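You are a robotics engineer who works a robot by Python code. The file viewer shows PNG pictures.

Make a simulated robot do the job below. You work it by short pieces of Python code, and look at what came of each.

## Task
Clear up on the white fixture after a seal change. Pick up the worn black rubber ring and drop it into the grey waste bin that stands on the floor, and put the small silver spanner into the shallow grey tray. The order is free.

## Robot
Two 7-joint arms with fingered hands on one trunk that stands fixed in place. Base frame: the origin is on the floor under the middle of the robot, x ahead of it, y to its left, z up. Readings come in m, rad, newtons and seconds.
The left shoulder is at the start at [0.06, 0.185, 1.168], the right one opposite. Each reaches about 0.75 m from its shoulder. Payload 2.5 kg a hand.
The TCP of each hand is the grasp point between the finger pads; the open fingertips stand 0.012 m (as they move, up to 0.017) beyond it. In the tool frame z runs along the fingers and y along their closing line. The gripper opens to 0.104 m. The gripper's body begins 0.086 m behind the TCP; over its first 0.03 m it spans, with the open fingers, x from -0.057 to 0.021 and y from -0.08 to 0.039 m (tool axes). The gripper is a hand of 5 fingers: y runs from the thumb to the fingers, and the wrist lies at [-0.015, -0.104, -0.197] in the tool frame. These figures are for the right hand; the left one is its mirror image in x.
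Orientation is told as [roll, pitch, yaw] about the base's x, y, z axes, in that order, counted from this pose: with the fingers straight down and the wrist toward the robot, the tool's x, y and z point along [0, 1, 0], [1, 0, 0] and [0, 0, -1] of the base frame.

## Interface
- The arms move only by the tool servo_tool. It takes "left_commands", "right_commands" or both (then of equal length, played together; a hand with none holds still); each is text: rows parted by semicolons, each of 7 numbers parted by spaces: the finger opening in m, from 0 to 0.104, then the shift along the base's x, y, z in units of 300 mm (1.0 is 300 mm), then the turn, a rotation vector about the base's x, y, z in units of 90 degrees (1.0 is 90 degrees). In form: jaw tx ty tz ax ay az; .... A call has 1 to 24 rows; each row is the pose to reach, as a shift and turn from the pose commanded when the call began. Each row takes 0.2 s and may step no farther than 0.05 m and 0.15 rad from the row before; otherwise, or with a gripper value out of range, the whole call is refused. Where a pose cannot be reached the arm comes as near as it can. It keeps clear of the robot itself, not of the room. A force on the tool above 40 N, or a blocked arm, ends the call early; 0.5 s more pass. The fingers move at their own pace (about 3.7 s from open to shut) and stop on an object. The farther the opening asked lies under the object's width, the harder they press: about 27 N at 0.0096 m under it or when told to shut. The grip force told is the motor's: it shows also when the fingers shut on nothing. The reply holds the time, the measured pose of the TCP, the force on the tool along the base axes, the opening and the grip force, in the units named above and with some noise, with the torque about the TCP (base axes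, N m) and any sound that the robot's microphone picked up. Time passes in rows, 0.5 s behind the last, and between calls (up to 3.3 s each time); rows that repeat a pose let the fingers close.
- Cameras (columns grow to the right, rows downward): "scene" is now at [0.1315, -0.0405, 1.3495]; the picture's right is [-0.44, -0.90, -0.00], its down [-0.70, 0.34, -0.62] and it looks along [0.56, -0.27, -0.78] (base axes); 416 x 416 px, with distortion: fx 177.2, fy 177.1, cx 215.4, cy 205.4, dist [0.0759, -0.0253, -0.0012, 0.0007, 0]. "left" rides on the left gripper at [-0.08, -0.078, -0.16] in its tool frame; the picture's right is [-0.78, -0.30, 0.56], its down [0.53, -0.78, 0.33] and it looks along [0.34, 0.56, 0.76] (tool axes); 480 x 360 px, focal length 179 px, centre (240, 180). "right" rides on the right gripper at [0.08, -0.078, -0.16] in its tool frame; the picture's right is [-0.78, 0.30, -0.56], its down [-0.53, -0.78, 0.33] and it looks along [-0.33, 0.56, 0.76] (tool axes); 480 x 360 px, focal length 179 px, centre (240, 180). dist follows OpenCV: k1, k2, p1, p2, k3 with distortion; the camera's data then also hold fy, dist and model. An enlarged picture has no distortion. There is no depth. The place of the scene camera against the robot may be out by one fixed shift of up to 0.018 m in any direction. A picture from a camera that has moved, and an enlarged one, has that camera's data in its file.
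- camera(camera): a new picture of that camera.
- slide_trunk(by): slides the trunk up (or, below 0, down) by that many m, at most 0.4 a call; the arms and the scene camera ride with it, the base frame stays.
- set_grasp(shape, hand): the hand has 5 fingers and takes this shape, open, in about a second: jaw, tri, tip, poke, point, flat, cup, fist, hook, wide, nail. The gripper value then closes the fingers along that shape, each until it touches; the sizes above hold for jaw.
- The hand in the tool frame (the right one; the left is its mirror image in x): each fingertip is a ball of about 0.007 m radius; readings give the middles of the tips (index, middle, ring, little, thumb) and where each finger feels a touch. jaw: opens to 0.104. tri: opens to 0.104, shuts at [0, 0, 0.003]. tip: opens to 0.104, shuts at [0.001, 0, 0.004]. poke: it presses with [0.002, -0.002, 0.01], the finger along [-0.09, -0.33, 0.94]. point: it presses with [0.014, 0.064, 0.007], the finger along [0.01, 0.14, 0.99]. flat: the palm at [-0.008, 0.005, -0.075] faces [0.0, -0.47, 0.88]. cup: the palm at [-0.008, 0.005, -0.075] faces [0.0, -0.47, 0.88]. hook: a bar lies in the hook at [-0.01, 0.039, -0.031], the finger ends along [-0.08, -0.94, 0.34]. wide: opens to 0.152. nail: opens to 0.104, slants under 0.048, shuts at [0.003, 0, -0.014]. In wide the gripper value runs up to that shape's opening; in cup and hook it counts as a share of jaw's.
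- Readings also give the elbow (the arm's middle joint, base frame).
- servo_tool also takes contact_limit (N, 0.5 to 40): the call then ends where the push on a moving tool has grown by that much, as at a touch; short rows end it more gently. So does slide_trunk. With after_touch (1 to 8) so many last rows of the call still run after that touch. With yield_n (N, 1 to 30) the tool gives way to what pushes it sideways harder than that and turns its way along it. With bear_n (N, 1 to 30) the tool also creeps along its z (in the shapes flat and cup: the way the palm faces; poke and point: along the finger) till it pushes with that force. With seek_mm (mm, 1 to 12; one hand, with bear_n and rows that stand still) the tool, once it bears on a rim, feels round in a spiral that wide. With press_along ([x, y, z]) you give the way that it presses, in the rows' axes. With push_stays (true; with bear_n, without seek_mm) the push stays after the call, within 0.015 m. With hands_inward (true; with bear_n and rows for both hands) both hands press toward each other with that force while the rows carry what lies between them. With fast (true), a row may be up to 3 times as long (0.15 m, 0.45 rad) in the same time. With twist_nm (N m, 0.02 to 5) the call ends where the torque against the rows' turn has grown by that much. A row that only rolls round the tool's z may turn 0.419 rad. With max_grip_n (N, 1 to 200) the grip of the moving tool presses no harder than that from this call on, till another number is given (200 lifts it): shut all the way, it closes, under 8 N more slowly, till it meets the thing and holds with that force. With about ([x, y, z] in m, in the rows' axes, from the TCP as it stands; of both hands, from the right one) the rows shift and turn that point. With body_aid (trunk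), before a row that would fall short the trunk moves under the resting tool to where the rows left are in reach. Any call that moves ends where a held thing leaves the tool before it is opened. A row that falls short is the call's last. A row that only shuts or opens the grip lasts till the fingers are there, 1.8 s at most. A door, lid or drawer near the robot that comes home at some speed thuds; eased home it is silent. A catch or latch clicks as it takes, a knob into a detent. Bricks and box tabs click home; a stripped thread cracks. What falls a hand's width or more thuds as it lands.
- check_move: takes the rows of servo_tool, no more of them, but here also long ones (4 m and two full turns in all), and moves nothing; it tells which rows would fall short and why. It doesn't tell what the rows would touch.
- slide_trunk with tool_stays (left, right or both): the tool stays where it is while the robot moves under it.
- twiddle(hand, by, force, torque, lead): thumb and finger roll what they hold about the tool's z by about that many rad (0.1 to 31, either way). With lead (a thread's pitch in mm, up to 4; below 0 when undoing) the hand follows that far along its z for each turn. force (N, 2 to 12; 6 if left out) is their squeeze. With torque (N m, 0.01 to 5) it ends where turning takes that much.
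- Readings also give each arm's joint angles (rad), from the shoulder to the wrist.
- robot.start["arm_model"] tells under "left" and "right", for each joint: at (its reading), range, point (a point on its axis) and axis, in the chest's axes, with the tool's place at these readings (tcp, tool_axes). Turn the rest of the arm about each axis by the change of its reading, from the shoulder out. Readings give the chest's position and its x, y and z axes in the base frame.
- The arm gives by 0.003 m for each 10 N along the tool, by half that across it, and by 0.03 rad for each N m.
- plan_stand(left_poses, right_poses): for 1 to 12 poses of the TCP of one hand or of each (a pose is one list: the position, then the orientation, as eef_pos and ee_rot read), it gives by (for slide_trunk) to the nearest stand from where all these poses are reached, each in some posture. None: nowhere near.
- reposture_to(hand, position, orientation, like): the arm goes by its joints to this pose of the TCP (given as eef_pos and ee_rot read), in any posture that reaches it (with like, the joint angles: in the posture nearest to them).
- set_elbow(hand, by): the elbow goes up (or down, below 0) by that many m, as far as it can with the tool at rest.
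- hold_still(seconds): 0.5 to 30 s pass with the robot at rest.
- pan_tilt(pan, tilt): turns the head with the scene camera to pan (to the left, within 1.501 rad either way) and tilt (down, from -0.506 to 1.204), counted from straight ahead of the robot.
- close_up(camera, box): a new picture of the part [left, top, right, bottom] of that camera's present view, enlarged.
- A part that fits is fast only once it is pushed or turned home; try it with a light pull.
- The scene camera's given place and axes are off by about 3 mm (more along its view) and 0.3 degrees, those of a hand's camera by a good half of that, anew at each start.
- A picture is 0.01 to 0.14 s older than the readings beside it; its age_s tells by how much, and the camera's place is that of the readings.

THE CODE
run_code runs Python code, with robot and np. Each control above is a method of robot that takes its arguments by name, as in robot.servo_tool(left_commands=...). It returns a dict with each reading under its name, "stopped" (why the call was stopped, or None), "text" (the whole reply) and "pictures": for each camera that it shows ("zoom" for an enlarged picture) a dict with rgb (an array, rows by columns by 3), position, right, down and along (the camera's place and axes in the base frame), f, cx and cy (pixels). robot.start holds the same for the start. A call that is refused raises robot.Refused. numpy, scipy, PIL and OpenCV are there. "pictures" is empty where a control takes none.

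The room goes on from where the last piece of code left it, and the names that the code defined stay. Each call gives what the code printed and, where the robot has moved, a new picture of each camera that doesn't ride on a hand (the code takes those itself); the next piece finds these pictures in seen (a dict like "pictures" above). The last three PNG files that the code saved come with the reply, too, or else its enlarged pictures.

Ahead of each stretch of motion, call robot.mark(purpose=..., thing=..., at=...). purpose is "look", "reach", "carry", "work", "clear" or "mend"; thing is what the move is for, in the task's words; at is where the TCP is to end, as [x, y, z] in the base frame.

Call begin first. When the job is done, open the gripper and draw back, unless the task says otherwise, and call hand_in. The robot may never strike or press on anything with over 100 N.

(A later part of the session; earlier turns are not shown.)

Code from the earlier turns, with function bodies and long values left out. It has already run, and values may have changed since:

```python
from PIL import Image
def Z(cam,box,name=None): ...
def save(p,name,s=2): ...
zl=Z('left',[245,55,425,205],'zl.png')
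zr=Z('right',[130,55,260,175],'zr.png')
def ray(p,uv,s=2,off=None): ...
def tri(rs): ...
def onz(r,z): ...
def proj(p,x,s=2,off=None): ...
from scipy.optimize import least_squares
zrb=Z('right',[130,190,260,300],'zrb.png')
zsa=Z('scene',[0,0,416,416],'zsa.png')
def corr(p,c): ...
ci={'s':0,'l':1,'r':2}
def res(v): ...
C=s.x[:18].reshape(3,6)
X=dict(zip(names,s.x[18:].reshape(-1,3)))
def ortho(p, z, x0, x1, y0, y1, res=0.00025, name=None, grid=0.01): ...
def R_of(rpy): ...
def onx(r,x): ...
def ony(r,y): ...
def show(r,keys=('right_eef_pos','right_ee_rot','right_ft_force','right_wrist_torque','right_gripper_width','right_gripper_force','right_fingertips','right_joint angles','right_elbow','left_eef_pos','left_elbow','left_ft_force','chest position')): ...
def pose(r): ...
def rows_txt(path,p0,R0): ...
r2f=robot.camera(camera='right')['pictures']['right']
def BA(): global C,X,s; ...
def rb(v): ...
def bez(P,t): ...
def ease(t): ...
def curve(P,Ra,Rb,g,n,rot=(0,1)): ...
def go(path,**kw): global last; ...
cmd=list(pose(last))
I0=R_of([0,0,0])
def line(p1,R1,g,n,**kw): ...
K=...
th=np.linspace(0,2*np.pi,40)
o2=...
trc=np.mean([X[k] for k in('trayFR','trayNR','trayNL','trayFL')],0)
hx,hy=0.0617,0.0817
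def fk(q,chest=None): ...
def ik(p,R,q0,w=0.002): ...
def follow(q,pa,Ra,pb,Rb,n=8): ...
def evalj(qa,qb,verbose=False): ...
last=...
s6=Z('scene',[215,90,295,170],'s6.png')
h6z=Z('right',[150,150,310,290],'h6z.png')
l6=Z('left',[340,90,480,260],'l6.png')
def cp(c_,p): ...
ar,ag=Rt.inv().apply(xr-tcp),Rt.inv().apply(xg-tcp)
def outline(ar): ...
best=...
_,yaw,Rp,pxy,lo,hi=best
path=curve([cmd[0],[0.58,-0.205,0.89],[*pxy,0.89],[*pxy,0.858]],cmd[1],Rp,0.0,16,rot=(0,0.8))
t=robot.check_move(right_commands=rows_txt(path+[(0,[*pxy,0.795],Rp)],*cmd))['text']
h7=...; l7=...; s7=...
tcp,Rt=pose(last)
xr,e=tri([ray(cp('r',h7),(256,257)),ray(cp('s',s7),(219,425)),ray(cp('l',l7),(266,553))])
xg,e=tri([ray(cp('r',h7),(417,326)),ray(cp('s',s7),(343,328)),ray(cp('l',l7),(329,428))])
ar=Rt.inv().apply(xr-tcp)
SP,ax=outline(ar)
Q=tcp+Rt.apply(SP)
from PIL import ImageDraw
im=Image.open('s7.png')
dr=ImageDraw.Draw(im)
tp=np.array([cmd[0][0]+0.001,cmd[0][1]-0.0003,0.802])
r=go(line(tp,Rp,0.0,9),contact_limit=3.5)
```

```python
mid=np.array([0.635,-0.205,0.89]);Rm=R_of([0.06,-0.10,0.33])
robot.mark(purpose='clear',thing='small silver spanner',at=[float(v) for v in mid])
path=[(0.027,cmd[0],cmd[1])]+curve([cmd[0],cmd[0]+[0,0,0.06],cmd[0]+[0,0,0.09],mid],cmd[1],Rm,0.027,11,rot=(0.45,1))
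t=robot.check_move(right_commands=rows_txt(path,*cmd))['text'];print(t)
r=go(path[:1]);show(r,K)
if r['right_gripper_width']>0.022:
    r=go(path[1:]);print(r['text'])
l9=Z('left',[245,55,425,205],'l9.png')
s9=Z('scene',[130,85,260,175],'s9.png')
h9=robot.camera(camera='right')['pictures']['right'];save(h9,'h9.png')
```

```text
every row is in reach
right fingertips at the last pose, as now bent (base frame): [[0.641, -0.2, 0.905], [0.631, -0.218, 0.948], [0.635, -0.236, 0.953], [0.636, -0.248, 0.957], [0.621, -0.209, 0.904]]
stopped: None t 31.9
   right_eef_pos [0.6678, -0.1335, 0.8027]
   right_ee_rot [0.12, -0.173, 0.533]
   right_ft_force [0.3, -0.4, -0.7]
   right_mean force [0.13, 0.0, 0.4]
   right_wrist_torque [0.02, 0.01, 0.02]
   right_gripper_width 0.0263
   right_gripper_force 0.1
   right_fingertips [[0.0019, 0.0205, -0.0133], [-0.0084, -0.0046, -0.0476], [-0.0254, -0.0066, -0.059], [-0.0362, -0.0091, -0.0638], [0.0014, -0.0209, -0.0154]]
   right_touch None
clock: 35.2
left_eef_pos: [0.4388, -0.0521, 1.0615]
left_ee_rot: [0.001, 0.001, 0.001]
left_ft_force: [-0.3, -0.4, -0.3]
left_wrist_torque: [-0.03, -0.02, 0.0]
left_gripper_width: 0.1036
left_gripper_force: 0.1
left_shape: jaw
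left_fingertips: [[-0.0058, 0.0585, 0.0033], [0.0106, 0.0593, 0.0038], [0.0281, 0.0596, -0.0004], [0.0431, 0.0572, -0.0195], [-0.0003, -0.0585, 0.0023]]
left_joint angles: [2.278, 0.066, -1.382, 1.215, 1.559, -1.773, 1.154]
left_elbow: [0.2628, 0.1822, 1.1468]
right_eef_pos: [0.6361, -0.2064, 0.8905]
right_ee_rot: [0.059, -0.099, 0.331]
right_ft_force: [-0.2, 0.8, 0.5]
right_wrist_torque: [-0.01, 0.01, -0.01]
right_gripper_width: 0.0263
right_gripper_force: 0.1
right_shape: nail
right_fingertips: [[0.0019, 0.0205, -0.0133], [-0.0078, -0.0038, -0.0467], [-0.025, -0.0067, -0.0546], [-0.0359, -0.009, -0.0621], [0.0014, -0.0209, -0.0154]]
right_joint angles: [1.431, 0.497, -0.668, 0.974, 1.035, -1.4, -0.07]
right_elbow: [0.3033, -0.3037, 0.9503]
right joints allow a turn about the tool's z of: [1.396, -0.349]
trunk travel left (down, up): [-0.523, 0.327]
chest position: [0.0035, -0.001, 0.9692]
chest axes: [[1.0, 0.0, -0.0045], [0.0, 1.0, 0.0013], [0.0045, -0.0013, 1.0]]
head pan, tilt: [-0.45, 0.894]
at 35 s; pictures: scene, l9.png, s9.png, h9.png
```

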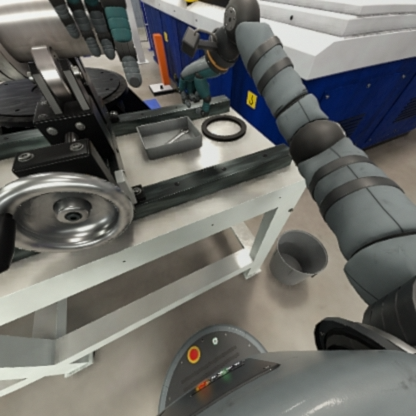

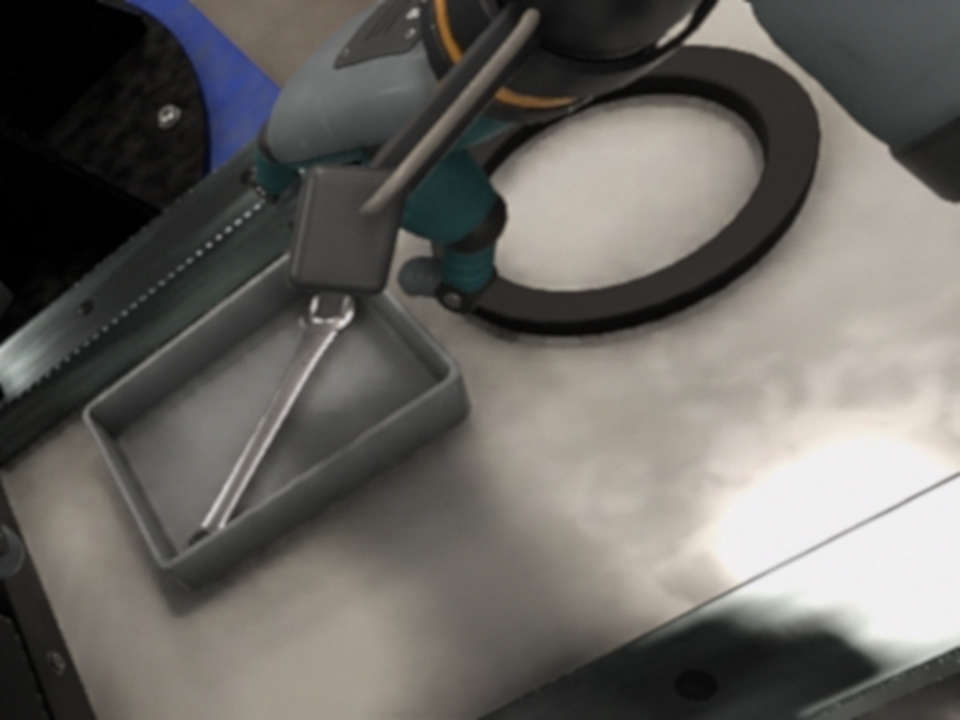

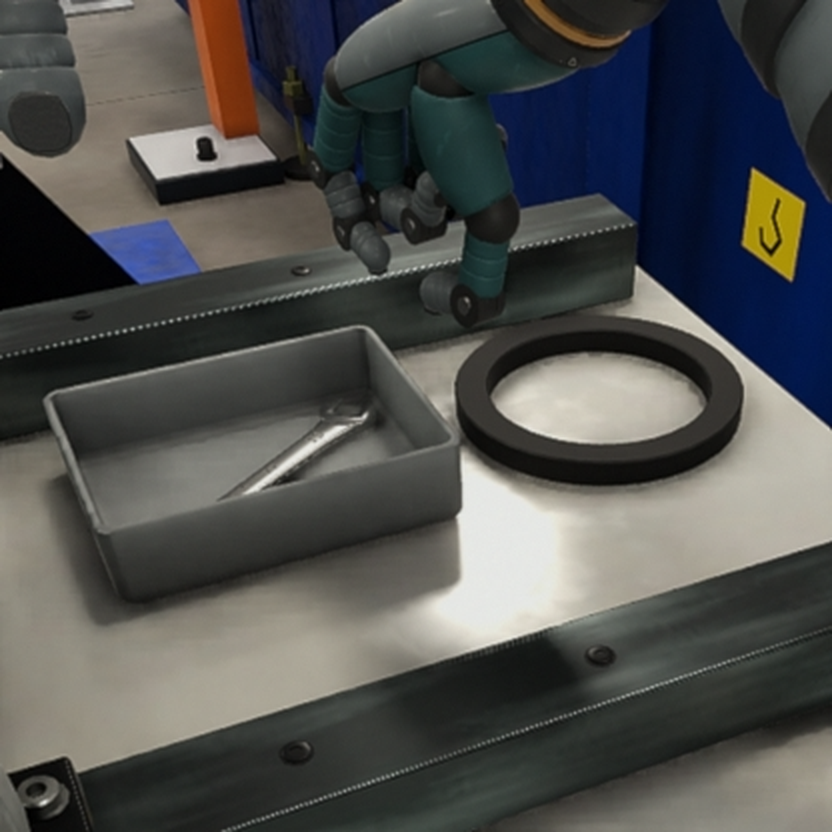

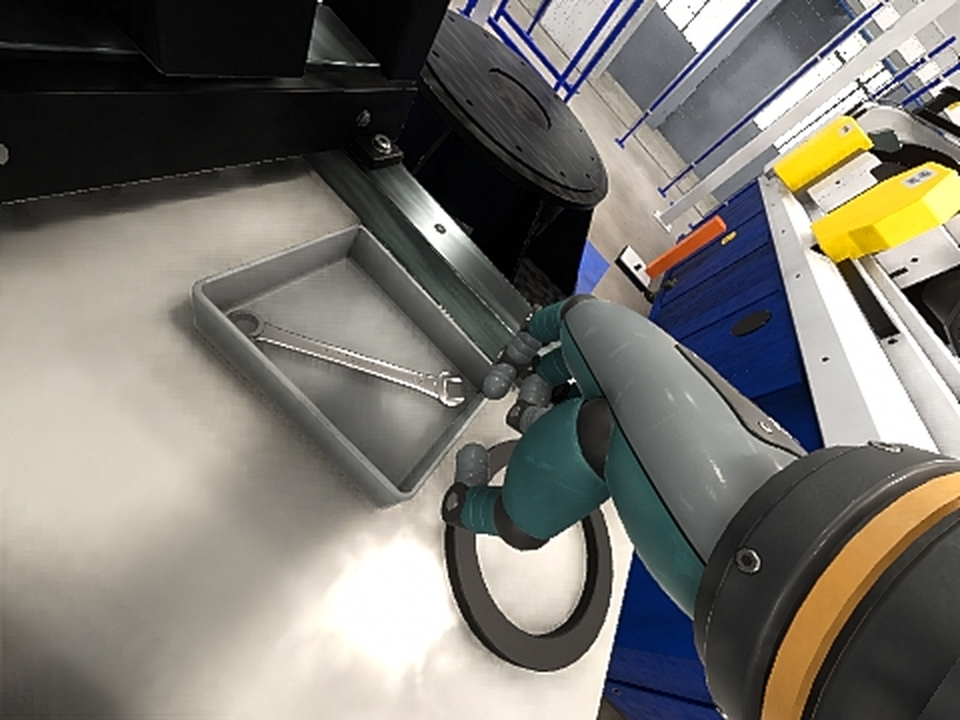

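```python
print('blue base corner',onz(ray(cp('r',zrb),(808,92)),0.0))
print('white corner',tri([ray(cp('s',zsa),(585,241)),ray(cp('r',r2f),(721,313))]))
print('white corner top',tri([ray(cp('s',zsa),(594,210)),ray(cp('r',r2f),(766,293))]))
o1=ortho(cp('l',zl),0.812,0.57,0.76,-0.415,-0.225,res=0.0004);o2_=ortho(cp('s',s9),0.812,0.57,0.76,-0.415,-0.225,res=0.0004);o3=ortho(cp('r',h9),0.812,0.57,0.76,-0.415,-0.225,res=0.0004)
Image.fromarray(np.hstack([o1,o2_,o3])).save('o1.png')
sb=least_squares(rb,[0.3,-0.6,0.25,0.12]);print('bin',sb.x,np.abs(sb.fun).max())
qn=np.array(last['right_joint angles'])
G=np.array([0.596,-0.32,0.812]);qg=follow(qn,cmd[0],cmd[1],G,I0);print(qg,fk(qg)[2][3])
for yaw in (-0.5,-0.7,-0.9):
  for pit in (0,0.25):
    for z in (0.5,0.45,0.40,0.36):
        Rb=R_of([0,pit,yaw]);pb=np.r_[sb.x[:2],z]-Rb.apply([0.069,0,0])
        path=[(0.04,G,I0),(0.04,G+[0,0,0.09],I0),(0.04,[pb[0],pb[1],0.88],R_of([0,0,yaw])),(0.04,pb,Rb)]
        print(yaw,pit,pb,'cam',pb+Rb.apply([-0.085,0.084,0.17]),robot.check_move(right_commands=rows_txt(path,*cmd))['text'].split('\n')[0][:120])
```

```text
blue base corner [ 0.9271 -0.9477  0.    ]
white corner (array([ 0.8731, -0.8841,  0.8085]), [np.float64(2.9), np.float64(2.9)])
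white corner top (array([ 0.8665, -0.8724,  0.9   ]), [np.float64(3.7), np.float64(3.7)])
bin [ 0.3022 -0.6062  0.2596  0.1192] 0.002599387354818905
[ 1.1972  0.7533 -0.6674  1.1838  0.9207 -1.38    0.1638] [ 0.2577 -0.3597  0.9084]
-0.5 0 [ 0.2416 -0.5732  0.5   ] cam [ 0.2073 -0.4587  0.67  ] every row is in reach
-0.5 0 [ 0.2416 -0.5732  0.45  ] cam [ 0.2073 -0.4587  0.62  ] every row is in reach
-0.5 0 [ 0.2416 -0.5732  0.4   ] cam [ 0.2073 -0.4587  0.57  ] every row is in reach
-0.5 0 [ 0.2416 -0.5732  0.36  ] cam [ 0.2073 -0.4587  0.53  ] right hand would fall short: row 4 (row 4: the arm is stretched; short by 0.02 m and 0.0 rad; the last pose is in reach 
-0.5 0.25 [ 0.2435 -0.5742  0.5171] cam [ 0.2484 -0.4811  0.7028] every row is in reach
-0.5 0.25 [ 0.2435 -0.5742  0.4671] cam [ 0.2484 -0.4811  0.6528] every row is in reach
-0.5 0.25 [ 0.2435 -0.5742  0.4171] cam [ 0.2484 -0.4811  0.6028] every row is in reach
-0.5 0.25 [ 0.2435 -0.5742  0.3771] cam [ 0.2484 -0.4811  0.5628] right hand would fall short: row 4 (row 4: the arm is stretched; short by 0.021 m and 0.017 rad; the last pose is in rea
-0.7 0 [ 0.2494 -0.5618  0.5   ] cam [ 0.2385 -0.4428  0.67  ] every row is in reach
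-0.7 0 [ 0.2494 -0.5618  0.45  ] cam [ 0.2385 -0.4428  0.62  ] every row is in reach
-0.7 0 [ 0.2494 -0.5618  0.4   ] cam [ 0.2385 -0.4428  0.57  ] every row is in reach
-0.7 0 [ 0.2494 -0.5618  0.36  ] cam [ 0.2385 -0.4428  0.53  ] every row is in reach
-0.7 0.25 [ 0.251  -0.5632  0.5171] cam [ 0.2743 -0.473   0.7028] every row is in reach
-0.7 0.25 [ 0.251  -0.5632  0.4671] cam [ 0.2743 -0.473   0.6528] every row is in reach
-0.7 0.25 [ 0.251  -0.5632  0.4171] cam [ 0.2743 -0.473   0.6028] every row is in reach
-0.7 0.25 [ 0.251  -0.5632  0.3771] cam [ 0.2743 -0.473   0.5628] right hand would fall short: row 4 (row 4: the arm is stretched; short by 0.006 m and 0.0 rad; the last pose is in reach
-0.9 0 [ 0.2593 -0.5522  0.5   ] cam [ 0.2722 -0.4334  0.67  ] every row is in reach
-0.9 0 [ 0.2593 -0.5522  0.45  ] cam [ 0.2722 -0.4334  0.62  ] every row is in reach
-0.9 0 [ 0.2593 -0.5522  0.4   ] cam [ 0.2722 -0.4334  0.57  ] every row is in reach
-0.9 0 [ 0.2593 -0.5522  0.36  ] cam [ 0.2722 -0.4334  0.53  ] every row is in reach
-0.9 0.25 [ 0.2606 -0.5539  0.5171] cam [ 0.3014 -0.4701  0.7028] every row is in reach
-0.9 0.25 [ 0.2606 -0.5539  0.4671] cam [ 0.3014 -0.4701  0.6528] every row is in reach
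-0.9 0.25 [ 0.2606 -0.5539  0.4171] cam [ 0.3014 -0.4701  0.6028] every row is in reach
-0.9 0.25 [ 0.2606 -0.5539  0.3771] cam [ 0.3014 -0.4701  0.5628] every row is in reach
at 35 s; pictures: scene, o1.png
```

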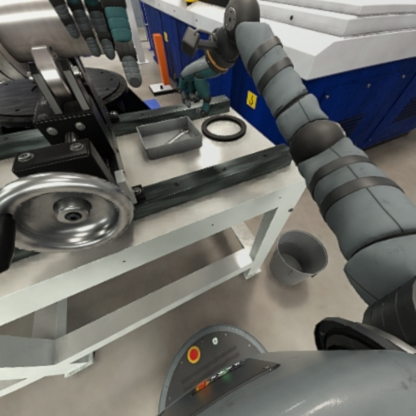

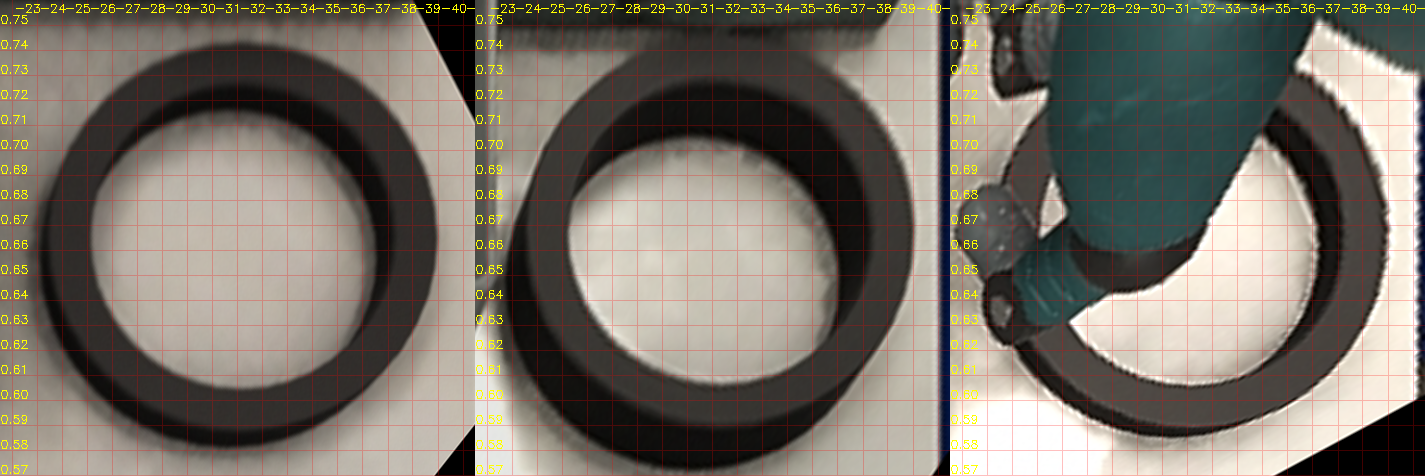

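```python
robot.mark(purpose='reach',thing='worn black rubber ring',at=[0.597,-0.321,0.814])
r=robot.set_grasp(shape='tri',hand='right');last=r;show(r,K)
G=np.array([0.597,-0.321,0.826])
path=curve([cmd[0],[0.605,-0.29,0.89],[0.597,-0.321,0.88],G],cmd[1],I0,0.042,13,rot=(0,0.85))
r=go(path,max_grip_n=22);show(r,K+('right_joint angles','right_elbow'))
h10=Z('right',[150,110,350,300],'h10.png')
s10=Z('scene',[185,85,265,165],'s10.png')
```

```text
stopped: None t 36.1
   right_eef_pos [0.6361, -0.2064, 0.8907]
   right_ee_rot [0.059, -0.099, 0.331]
   right_ft_force [0.2, 0.4, 1.0]
   right_mean force None
   right_wrist_torque [-0.01, -0.01, 0.0]
   right_gripper_width 0.0985
   right_gripper_force 0.1
   right_fingertips [[0.0075, 0.0583, 0.0037], [-0.0092, 0.0538, 0.004], [-0.025, -0.0067, -0.0546], [-0.0359, -0.009, -0.0621], [0.0018, -0.0577, 0.0022]]
   right_touch None
stopped: None t 39.2
   right_eef_pos [0.5975, -0.3215, 0.8265]
   right_ee_rot [-0.002, 0.003, 0.002]
   right_ft_force [0.3, -0.5, 0.4]
   right_mean force None
   right_wrist_torque [0.02, 0.03, 0.0]
   right_gripper_width 0.0423
   right_gripper_force 0.1
   right_fingertips [[0.0079, 0.028, 0.0042], [-0.0089, 0.0278, 0.0034], [-0.025, -0.0067, -0.0546], [-0.0359, -0.009, -0.0621], [-0.0001, -0.0288, 0.0029]]
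   right_touch None
   right_joint angles [1.23, 0.747, -0.654, 1.185, 0.915, -1.424, 0.159]
   right_elbow [0.2577, -0.359, 0.9144]
at 39 s; pictures: scene, h10.png, s10.png
```

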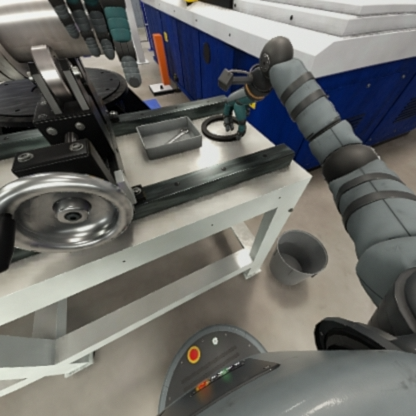

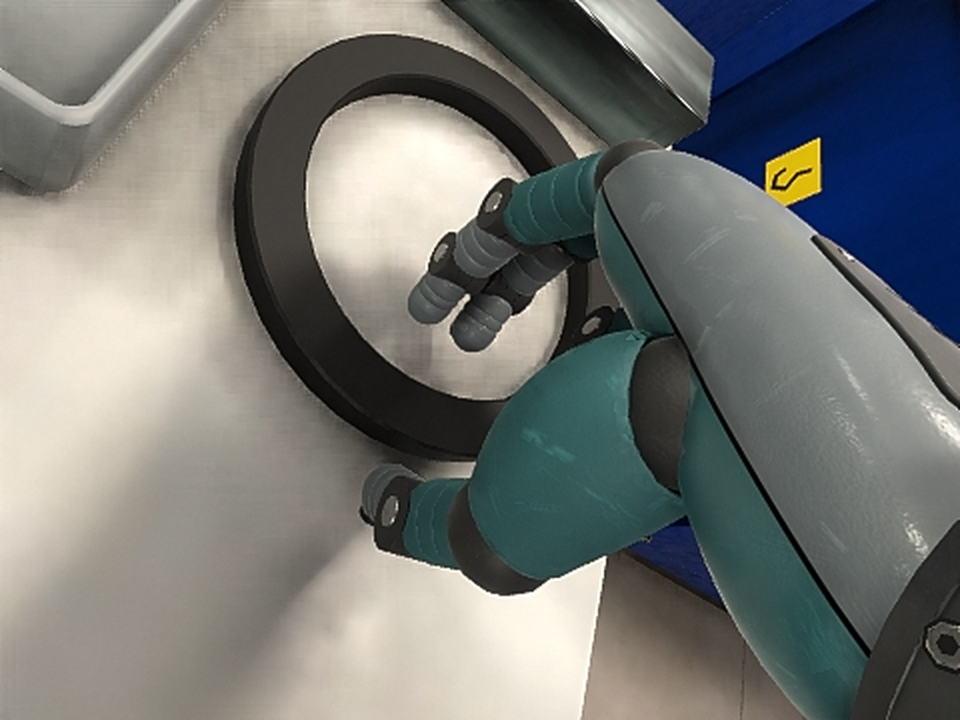

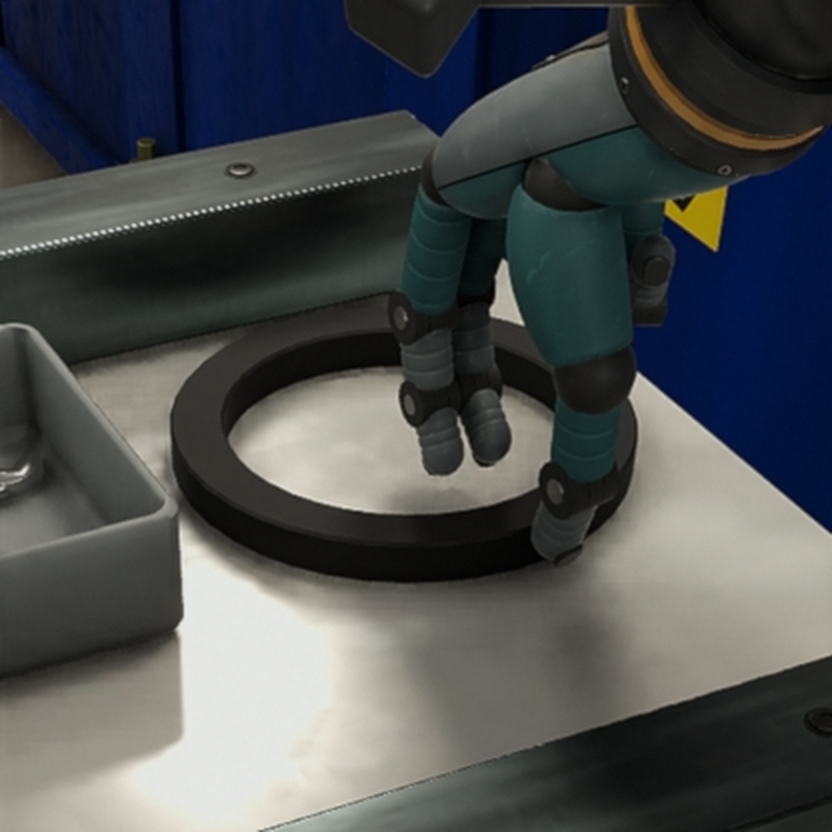

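```python
r=go(line([0.597,-0.321,0.8116],I0,0.034,4),contact_limit=4);show(r,K)
r=go([(0.0,cmd[0],cmd[1])]*2,max_grip_n=22);show(r,K)
h11=Z('right',[150,110,350,300],'h11.png')
s11=Z('scene',[185,85,265,165],'s11.png')
```

```text
stopped: None t 40.3
   right_eef_pos [0.5974, -0.3224, 0.8128]
   right_ee_rot [0.0, 0.001, 0.002]
   right_ft_force [0.7, 0.3, 0.7]
   right_mean force None
   right_wrist_torque [0.0, -0.01, -0.02]
   right_gripper_width 0.0327
   right_gripper_force 0.1
   right_fingertips [[0.0079, 0.0237, 0.0041], [-0.0091, 0.0236, 0.0045], [-0.025, -0.0067, -0.0546], [-0.0359, -0.008, -0.0619], [-0.0003, -0.0244, 0.003]]
   right_touch [[0.0133, 0.0262, 0.012], None, None, None, None]
stopped: None t 42.2
   right_eef_pos [0.5971, -0.3221, 0.8127]
   right_ee_rot [0.0, 0.001, 0.002]
   right_ft_force [1.1, 0.1, 1.2]
   right_mean force [0.51, -0.13, 0.66]
   right_wrist_torque [0.04, -0.05, -0.02]
   right_gripper_width 0.0107
   right_gripper_force 21.6
   right_fingertips [[0.0081, 0.0122, 0.0042], [-0.0085, 0.0125, 0.0029], [-0.0255, -0.0074, -0.0621], [-0.0363, -0.0079, -0.0676], [-0.0003, -0.0152, 0.0029]]
   right_touch [[0.0078, 0.008, 0.0048], [-0.0097, 0.0082, 0.0032], None, None, [0.0013, -0.0109, 0.003]]
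at 42 s; pictures: scene, h11.png, s11.png
```

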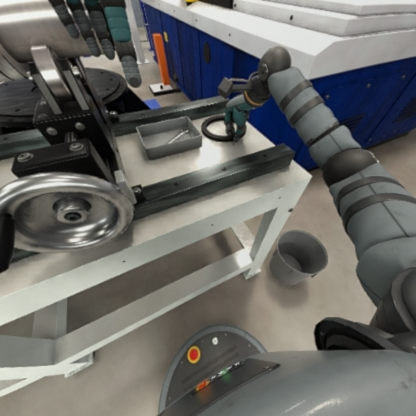

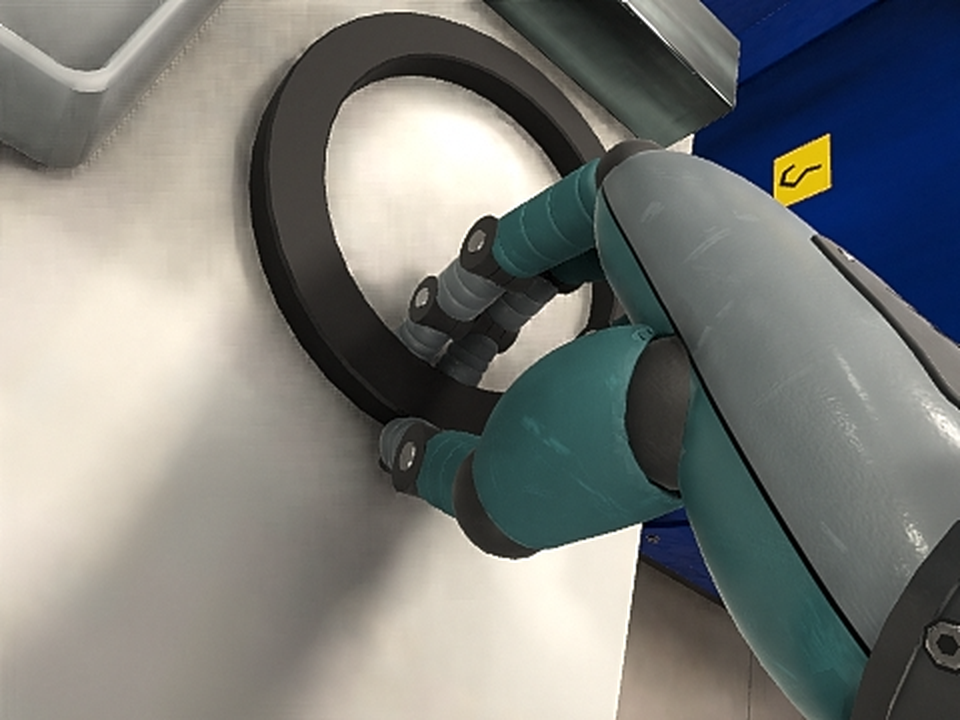

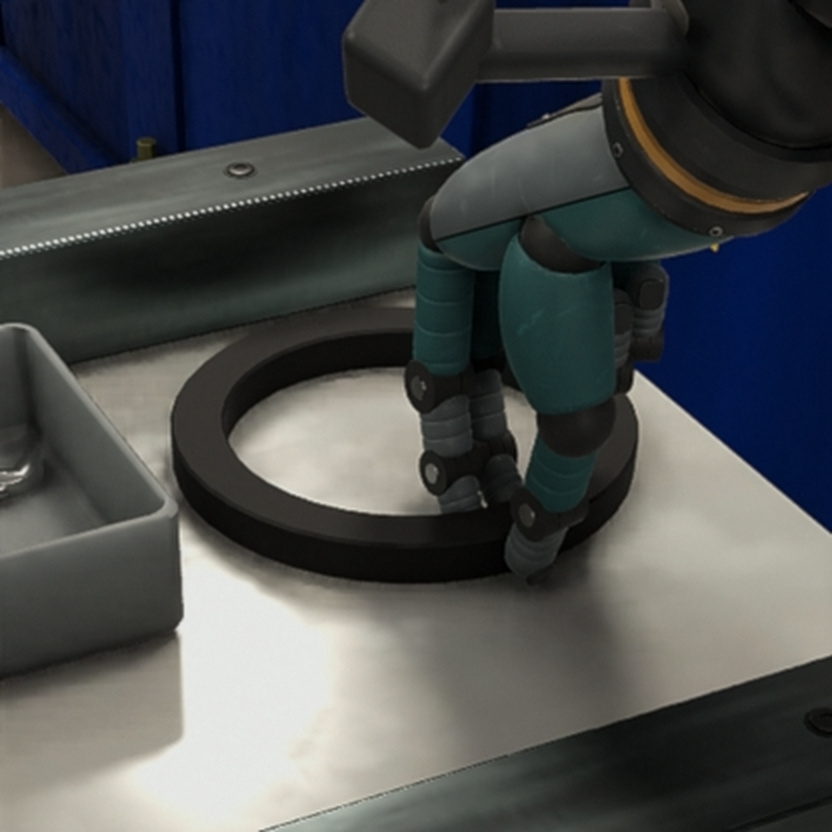

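```python
robot.mark(purpose='carry',thing='worn black rubber ring',at=[0.247,-0.565,0.40])
r=go(curve([cmd[0],cmd[0]+[0,0,0.06],[0.585,-0.333,0.895]],cmd[1],I0,0.0,9));show(r,K)
h12=Z('right',[150,110,350,300],'h12.png')
s12=Z('scene',[190,60,290,160],'s12.png')
```

```text
stopped: None t 44.5
   right_eef_pos [0.5848, -0.3334, 0.893]
   right_ee_rot [-0.002, 0.004, 0.002]
   right_ft_force [-1.0, 0.4, -1.4]
   right_mean force None
   right_wrist_torque [0.0, 0.13, -0.01]
   right_gripper_width 0.0103
   right_gripper_force 21.6
   right_fingertips [[0.0082, 0.0113, 0.0048], [-0.0095, 0.0134, 0.0039], [-0.0248, -0.0037, -0.0663], [-0.0373, -0.0057, -0.0695], [0.0004, -0.0137, 0.0029]]
   right_touch [[0.0088, 0.0077, 0.0041], [-0.0106, 0.0088, 0.004], None, None, [0.0004, -0.0101, 0.0034]]
at 45 s; pictures: scene, h12.png, s12.png
```

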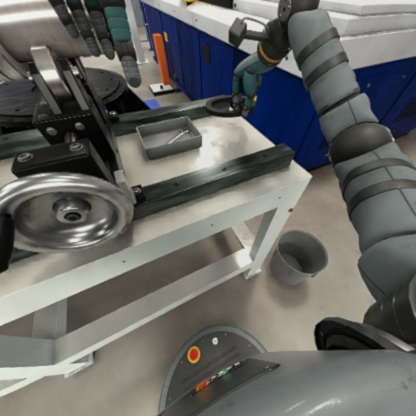

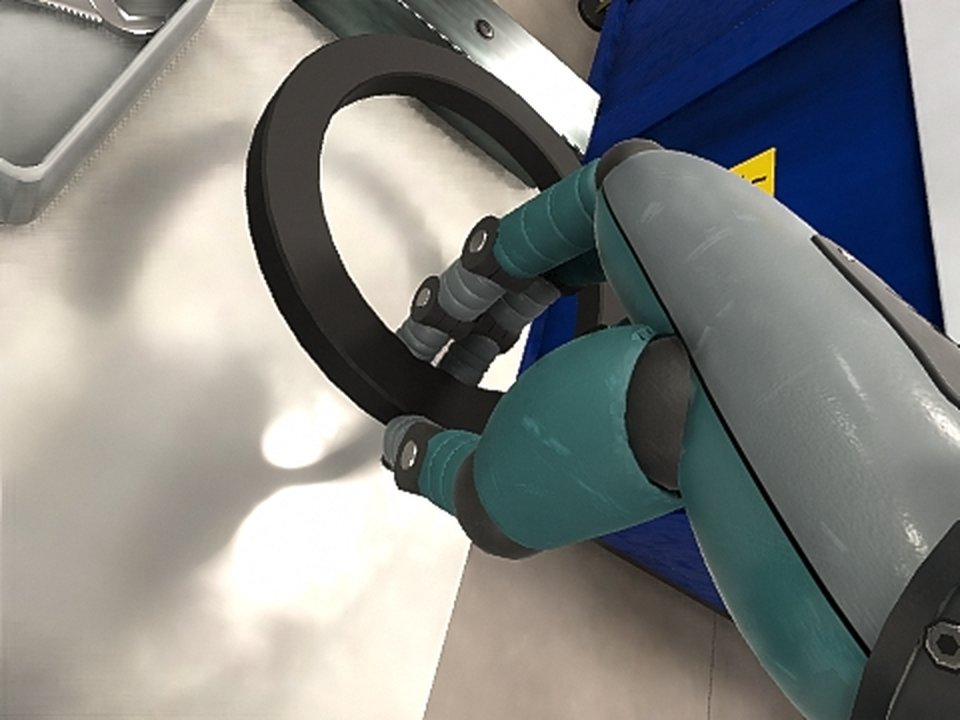

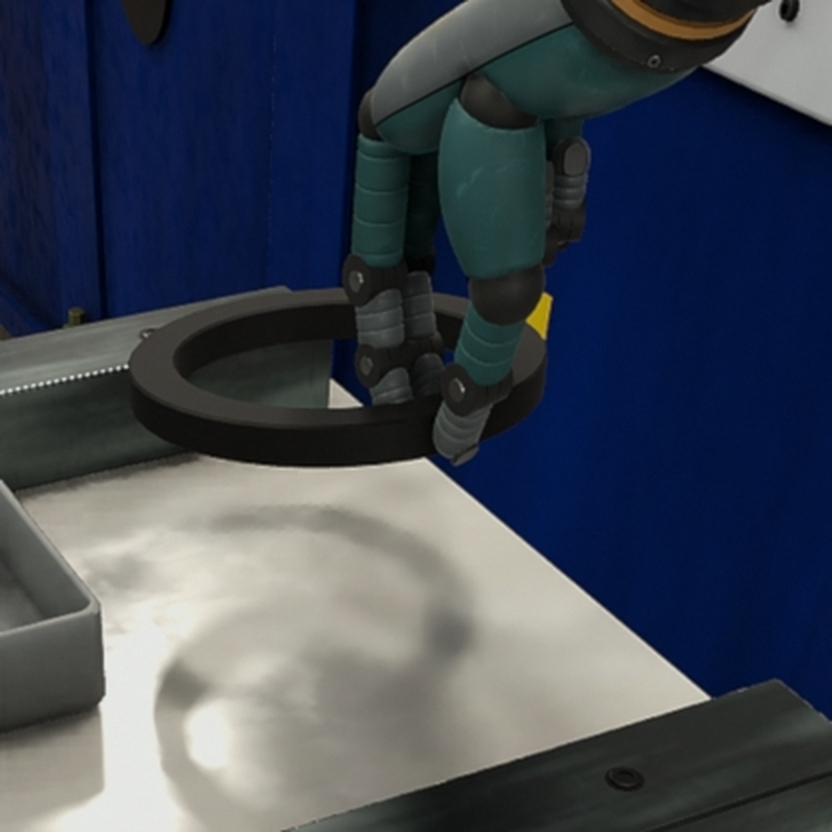

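```python
Rb=R_of([0,0,-0.65]);pb=np.r_[sb.x[:2],0.39]-Rb.apply([0.068,0,0])
ease0=ease
def ease(t,a=0.22):
    t=np.asarray(t,float);v=1/(1-a)
    return np.where(t<a,v*t*t/(2*a),np.where(t>1-a,1-v*(1-t)**2/(2*a),v*(t-a/2)))
path=curve([cmd[0],[0.47,-0.53,0.91],[pb[0],pb[1]-0.05,0.90],[pb[0],pb[1],0.72],pb],cmd[1],Rb,0.0,24,rot=(0,0.7))
ease=ease0
def dbox(p):
    p=np.atleast_2d(p)
    d1=np.linalg.norm(np.maximum(0,np.c_[0.35-p[:,0],-0.425-p[:,1],p[:,2]-0.80]),axis=1)
    d2=np.linalg.norm(np.maximum(0,np.c_[np.maximum(0.41-p[:,0],p[:,0]-0.46),-0.402-p[:,1],p[:,2]-0.843]),axis=1)
    return np.minimum(d1,d2).min()
RG=np.c_[0.069+0.078*np.cos(th),0.078*np.sin(th),-0.013-0.008*(1+np.cos(th))]
q=np.array(last['right_joint angles']);D=[]
for g,p,R in path:
    q,e=ik(p,R,q);pts=fk(q)[2]
    d=[dbox(p+R.apply(RG)),dbox(p+R.apply([-0.085,0.084,0.17])),dbox(np.linspace(pts[3],pts[5],8)),dbox(np.linspace(p,pts[5],8))];D.append(d)
    print(p,np.array(d),q,round(e,4))
D=np.min(D,0);print(D)
t=robot.check_move(right_commands=rows_txt(path,*cmd))['text'];print(t)
if t.startswith('every') and D[0]>0.035 and D[1]>0.07 and D[2]>0.10 and D[3]>0.06:
    robot.mark(purpose='carry',thing='worn black rubber ring',at=[float(v) for v in pb])
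    r=go(path);show(r,K+('right_joint angles','right_elbow','left_eef_pos','left_elbow'))
    h13=robot.camera(camera='right')['pictures']['right'];save(h13,'h13.png')
    s13=Z('scene',[255,195,365,305],'s13.png')
```

```text
[ 0.5829 -0.3366  0.8953] [0.0663 0.2256 0.1681 0.0953] [ 1.4001  0.7431 -0.6314  1.1206  0.9266 -1.5711  0.1025] 0.0
[ 0.5764 -0.3472  0.896 ] [0.067  0.2256 0.1706 0.096 ] [ 1.3895  0.7733 -0.6216  1.1426  0.9316 -1.5799  0.1105] 0.0
[ 0.5649 -0.3645  0.8972] [0.0682 0.2256 0.1755 0.0972] [ 1.3703  0.8243 -0.6044  1.1792  0.9411 -1.5935  0.124 ] 0.0
[ 0.5477 -0.3879  0.8984] [0.0694 0.2257 0.1827 0.0984] [ 1.3397  0.8973 -0.5783  1.2295  0.9581 -1.6097  0.1426] 0.0
[ 0.5238 -0.4166  0.8991] [0.0702 0.2261 0.1948 0.0862] [ 1.2918  0.9952 -0.5402  1.2888  0.9925 -1.6217  0.1561] 0.0
[ 0.4935 -0.448   0.8981] [0.0577 0.2251 0.2118 0.0792] [ 1.2171  1.1187 -0.4903  1.3526  1.0519 -1.6175  0.1657] 0.0
[ 0.461  -0.4771  0.8945] [0.0519 0.2217 0.2352 0.0911] [ 1.1073  1.2648 -0.4403  1.4145  1.1417 -1.5775  0.1828] 0.0
[ 0.4268 -0.5036  0.8871] [0.0558 0.2176 0.2659 0.1107] [ 0.9731  1.4723 -0.4582  1.4751  1.3054 -1.4464  0.2164] 0.0
[ 0.3918 -0.5268  0.8744] [0.072  0.2135 0.2784 0.1261] [ 0.9552  1.7077 -0.6603  1.5361  1.4967 -1.2401  0.2334] 0.0
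[ 0.3575 -0.5458  0.8549] [0.0791 0.2091 0.2849 0.1327] [ 0.9915  1.874  -0.8714  1.5983  1.6047 -1.0711  0.2253] 0.0
[ 0.3264 -0.5598  0.8274] [0.0879 0.2025 0.2763 0.1396] [ 1.024   1.9888 -1.0612  1.6597  1.6482 -0.9181  0.2257] 0.0
[ 0.3011 -0.5684  0.7927] [0.0988 0.1849 0.2629 0.1516] [ 1.0358  2.0586 -1.2326  1.7134  1.6359 -0.7642  0.2594] 0.0
[ 0.2823 -0.5726  0.7533] [0.1061 0.1593 0.2466 0.1624] [ 1.0245  2.0826 -1.3869  1.7504  1.5631 -0.6088  0.35  ] 0.0
[ 0.2693 -0.5738  0.7115] [0.1113 0.1356 0.2304 0.1693] [ 1.0166  2.0613 -1.5353  1.7614  1.4132 -0.4698  0.5134] 0.0
[ 0.2606 -0.5732  0.6685] [0.1141 0.1193 0.2179 0.1731] [ 1.08    2.0062 -1.7158  1.7396  1.1849 -0.3768  0.7298] 0.0
[ 0.255  -0.5718  0.625 ] [0.1148 0.1159 0.2117 0.1749] [ 1.2457  1.9398 -1.9629  1.6837  0.9281 -0.3208  0.9527] 0.0001
[ 0.2515 -0.57    0.5812] [0.114  0.1184 0.2125 0.1753] [ 1.5308  1.8831 -2.3084  1.5928  0.6869 -0.2755  1.1502] 0.0001
[ 0.2495 -0.5682  0.5374] [0.1127 0.1199 0.213  0.175 ] [ 1.5101  1.6906 -2.5556  1.47   -0.2312 -0.2086  2.2547] 0.0005
[ 0.2485 -0.5668  0.4939] [0.1114 0.1206 0.2128 0.1743] [ 0.695   1.4714 -1.9746  1.3116 -0.7707 -0.311   2.992 ] 0.0008
[ 0.2481 -0.5658  0.4565] [0.1106 0.1208 0.2132 0.1738] [ 0.1275  1.33   -1.3401  1.1328 -0.8736 -0.2576  2.992 ] 0.0004
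[ 0.248  -0.5653  0.4274] [0.1101 0.1208 0.2133 0.1734] [-0.0611  1.1724 -1.003   0.9575 -1.0525 -0.1635  2.992 ] 0.0002
[ 0.248  -0.5651  0.4066] [0.1099 0.1208 0.2132 0.1733] [-0.2016  0.9608 -0.4878  0.8002 -1.1991  0.0175  2.7333] 0.0003
[ 0.248  -0.5651  0.3942] [0.1099 0.1208 0.2133 0.1733] [-0.1733  0.8304 -0.247   0.6785 -1.1859  0.1248  2.4477] 0.0001
[ 0.248  -0.5651  0.39  ] [0.1099 0.1208 0.2134 0.1733] [-0.1496  0.7927 -0.1796  0.6301 -1.1786  0.1572  2.3521] 0.0
[0.0519 0.1159 0.1681 0.0792]
every row is in reach
right fingertips at the last pose, as now bent (base frame): [[0.262, -0.566, 0.385], [0.253, -0.58, 0.386], [0.23, -0.583, 0.456], [0.221, -0.591, 0.46], [0.237, -0.557, 0.387]]
stopped: None t 52.6
   right_eef_pos [0.2513, -0.5648, 0.3902]
   right_ee_rot [-0.001, -0.001, -0.652]
   right_ft_force [-0.2, 0.2, -2.3]
   right_mean force None
   right_wrist_torque [0.03, 0.16, -0.02]
   right_gripper_width 0.0099
   right_gripper_force 21.9
   right_fingertips [[0.0091, 0.0108, 0.0051], [-0.0093, 0.0124, 0.0038], [-0.0248, -0.0037, -0.0663], [-0.0373, -0.0057, -0.0695], [0.0013, -0.0146, 0.0033]]
   right_touch [[0.0102, 0.008, 0.0045], [-0.0105, 0.0078, 0.0033], None, None, [0.0007, -0.0105, 0.0027]]
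   right_joint angles [-0.168, 0.766, -0.073, 0.656, -1.421, 0.182, 2.503]
   right_elbow [0.0458, -0.3712, 0.7728]
   left_eef_pos [0.4393, -0.0521, 1.0613]
   left_elbow [0.2671, 0.1826, 1.144]
at 53 s; pictures: scene, h13.png, s13.png
```

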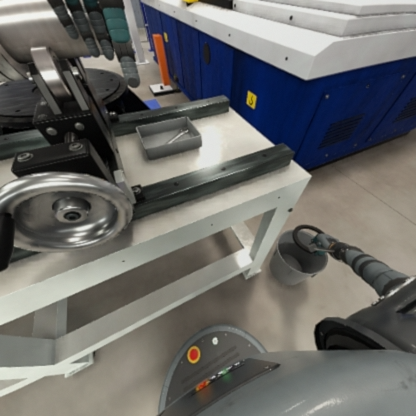

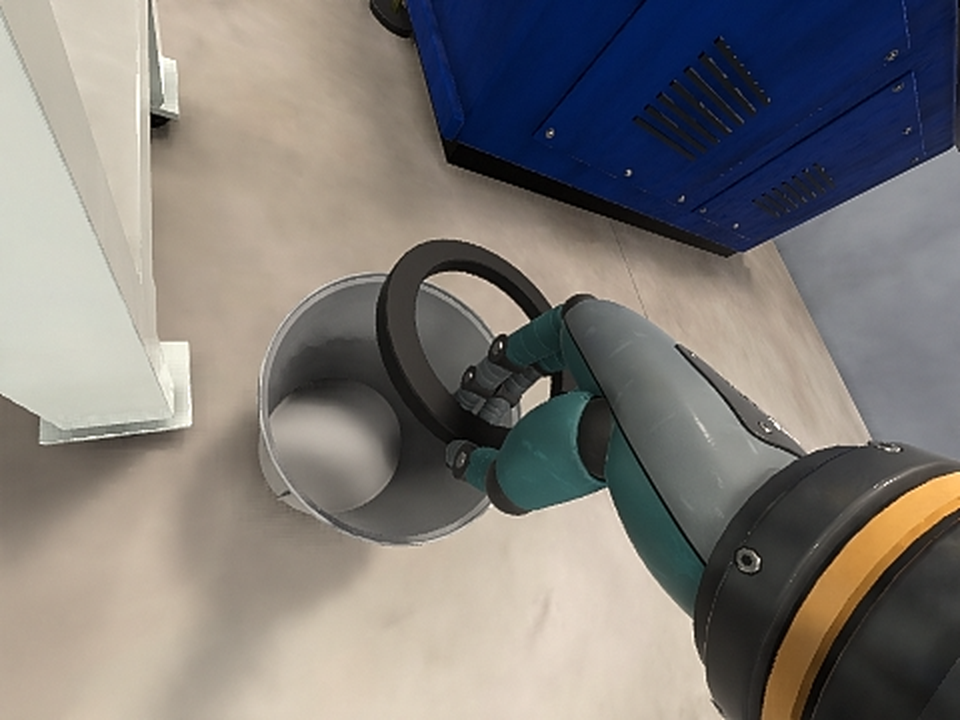

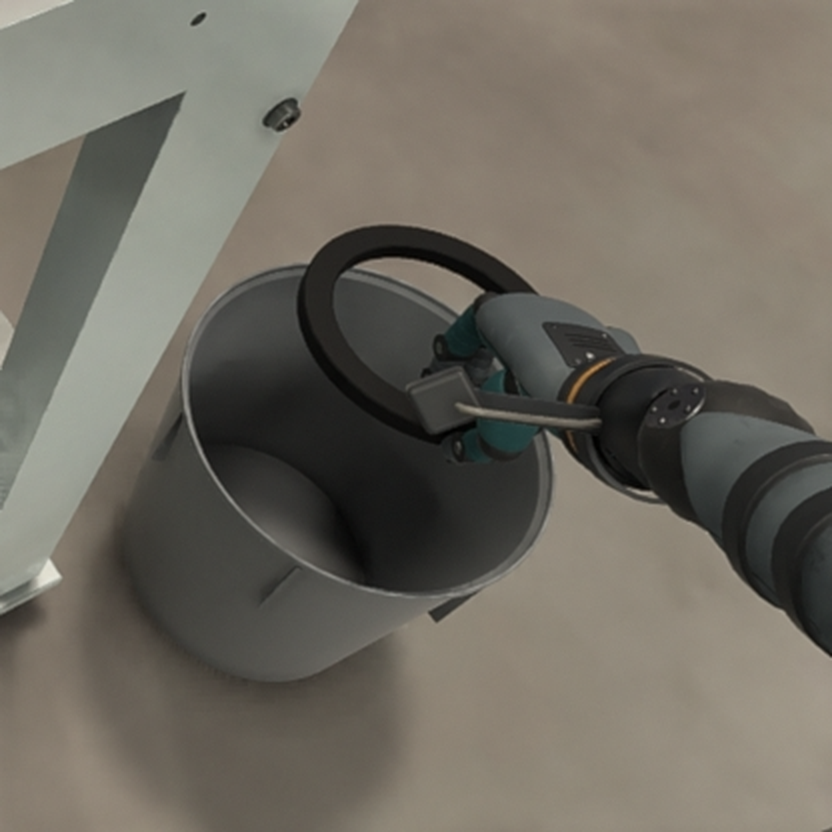

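```python
UU=[('r',h13,u) for u in [(259,400),(278,328),(370,273),(470,305),(285,475),(400,545),(470,521),(335,525)]]+[('s',s13,u) for u in [(182,385),(290,265),(553,475),(425,597),(250,525),(510,568)]]
f=least_squares(lambda v:[np.linalg.norm(onz(ray(cp(c_,p),u),v[2])[:2]-v[:2])-v[3] for c_,p,u in UU],sb.x);print('bin',f.x,np.abs(f.fun).max())
tcp,Rt=pose(last);rc=tcp+Rt.apply([0.067,0,-0.012]);off=np.linalg.norm(rc[:2]-f.x[:2]);print('ring',rc,off)
if off<0.012:
    robot.mark(purpose='clear',thing='worn black rubber ring',at=[float(v) for v in cmd[0]])
    r=go([(0.07,cmd[0],cmd[1])]);print(r['text'])
    h14=Z('right',[110,115,290,290],'h14.png')
    s14=Z('scene',[255,195,365,305],'s14.png')
```

```text
bin [ 0.2997 -0.6028  0.2684  0.1196] 0.002280281188460076
ring [ 0.3046 -0.6055  0.3783] 0.005528427490283213
clock: 54.8
left_eef_pos: [0.4393, -0.052, 1.0613]
left_ee_rot: [0.001, 0.001, 0.0]
left_ft_force: [0.4, 0.0, -0.6]
left_mean force: [-0.13, 0.03, 0.06]
left_wrist_torque: [-0.03, 0.01, -0.01]
left_gripper_width: 0.1036
left_gripper_force: 0.1
left_shape: jaw
left_fingertips: [[-0.0058, 0.0585, 0.0033], [0.0106, 0.0593, 0.0038], [0.0281, 0.0596, -0.0004], [0.0431, 0.0572, -0.0195], [-0.0003, -0.0585, 0.0023]]
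left_joint angles: [2.272, 0.07, -1.384, 1.211, 1.555, -1.77, 1.147]
left_elbow: [0.2671, 0.1826, 1.144]
right_eef_pos: [0.2513, -0.5644, 0.3897]
right_ee_rot: [-0.001, 0.001, -0.652]
right_ft_force: [0.6, 0.3, 0.5]
right_mean force: [0.05, 0.07, -0.48]
right_wrist_torque: [0.01, -0.01, -0.04]
right_gripper_width: 0.0718
right_gripper_force: 0.1
right_shape: tri
right_fingertips: [[0.0091, 0.0411, 0.0039], [-0.0085, 0.0422, 0.004], [-0.025, -0.0066, -0.0552], [-0.0373, -0.0082, -0.0617], [0.0003, -0.0437, 0.0038]]
right_joint angles: [-0.162, 0.763, -0.072, 0.649, -1.417, 0.185, 2.494]
right_elbow: [0.0483, -0.3726, 0.7724]
right joints allow a turn about the tool's z of: [0.0, 0.0]
trunk travel left (down, up): [-0.523, 0.327]
chest position: [0.002, -0.0033, 0.9679]
chest axes: [[1.0, 0.0, -0.0025], [0.0, 1.0, 0.0024], [0.0025, -0.0024, 1.0]]
head pan, tilt: [-0.45, 0.894]
heard: thud
at 55 s; pictures: scene, h14.png, s14.png
```

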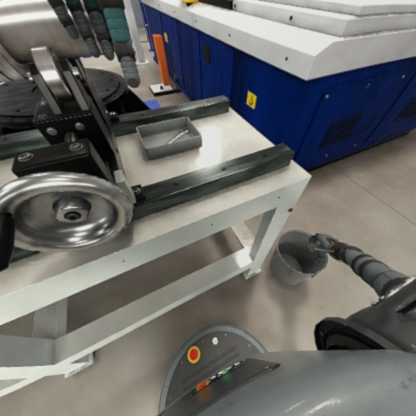

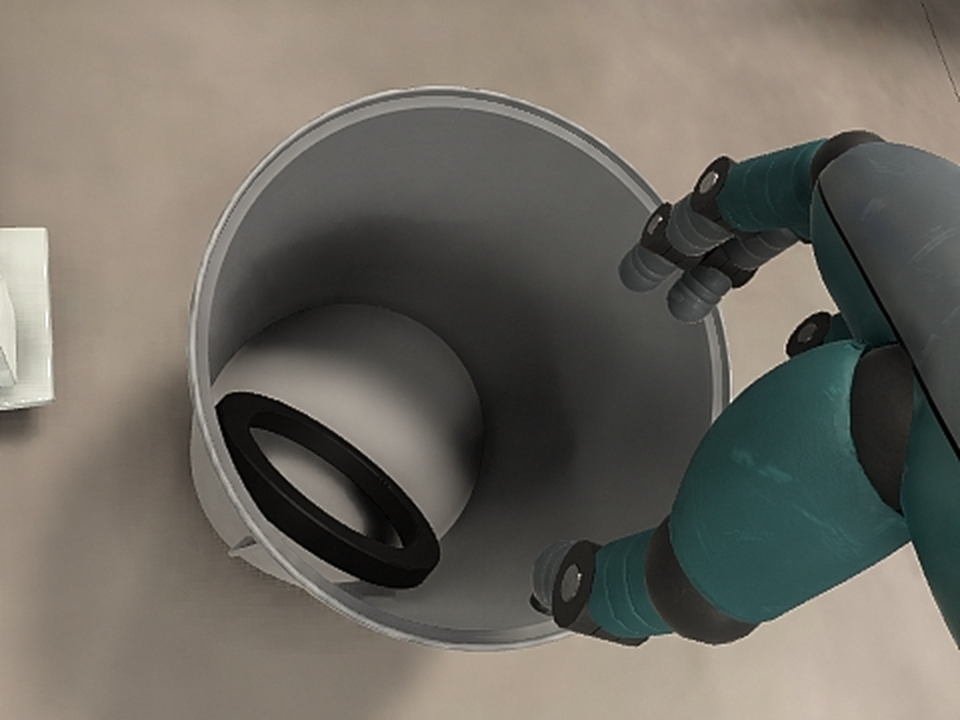

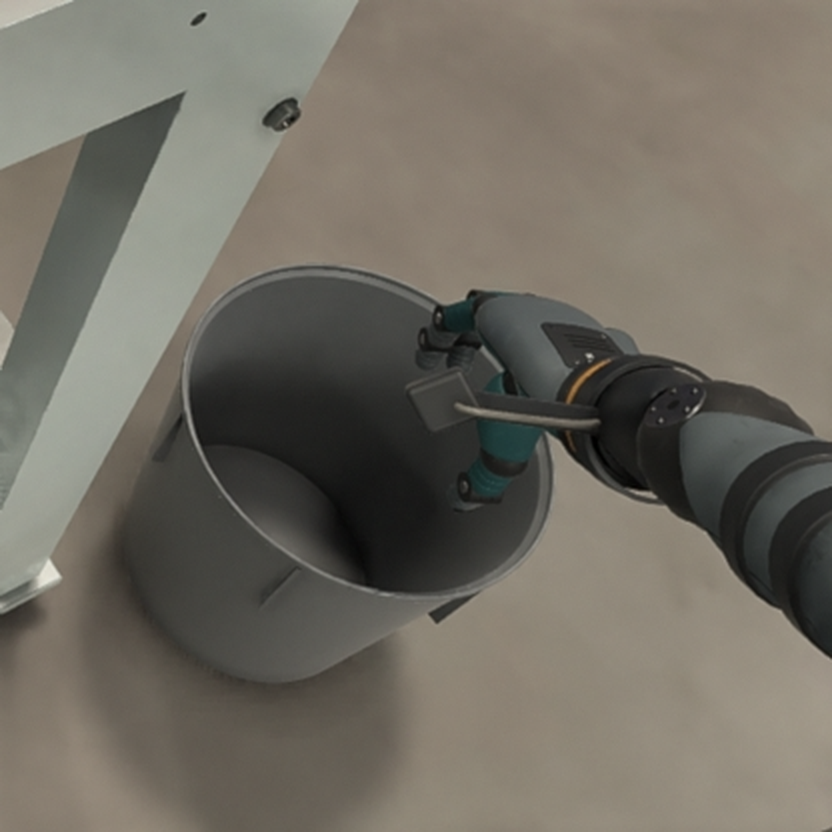

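```python
pe=cmd[0]+[-0.01,0.0,0.15]
path=line(pe,cmd[1],0.104,8)
t=robot.check_move(right_commands=rows_txt(path,*cmd))['text'];print(t)
if t.startswith('every'):
    robot.mark(purpose='clear',thing='worn black rubber ring',at=[float(v) for v in pe])
    r=go(path);show(r,K+('right_joint angles',))
h15=Z('right',[120,150,270,300],'h15.png')
l15=Z('left',[245,55,425,205],'l15.png')
```

```text
every row is in reach
right fingertips at the last pose, as now bent (base frame): [[0.276, -0.583, 0.536], [0.266, -0.598, 0.536], [0.217, -0.581, 0.595], [0.209, -0.59, 0.602], [0.203, -0.538, 0.537]]
stopped: None t 57.6
   right_eef_pos [0.2376, -0.5651, 0.5401]
   right_ee_rot [0.0, 0.003, -0.651]
   right_ft_force [0.5, 1.0, -0.8]
   right_mean force None
   right_wrist_torque [-0.02, -0.01, 0.0]
   right_gripper_width 0.0982
   right_gripper_force 0.1
   right_fingertips [[0.0085, 0.0581, 0.0035], [-0.0092, 0.0587, 0.0038], [-0.025, -0.0066, -0.0552], [-0.0373, -0.0082, -0.0617], [0.0001, -0.0594, 0.0017]]
   right_touch None
   right_joint angles [-0.459, 0.494, 0.866, 1.518, -2.393, 0.925, 2.993]
at 58 s; pictures: scene, h15.png, l15.png
```

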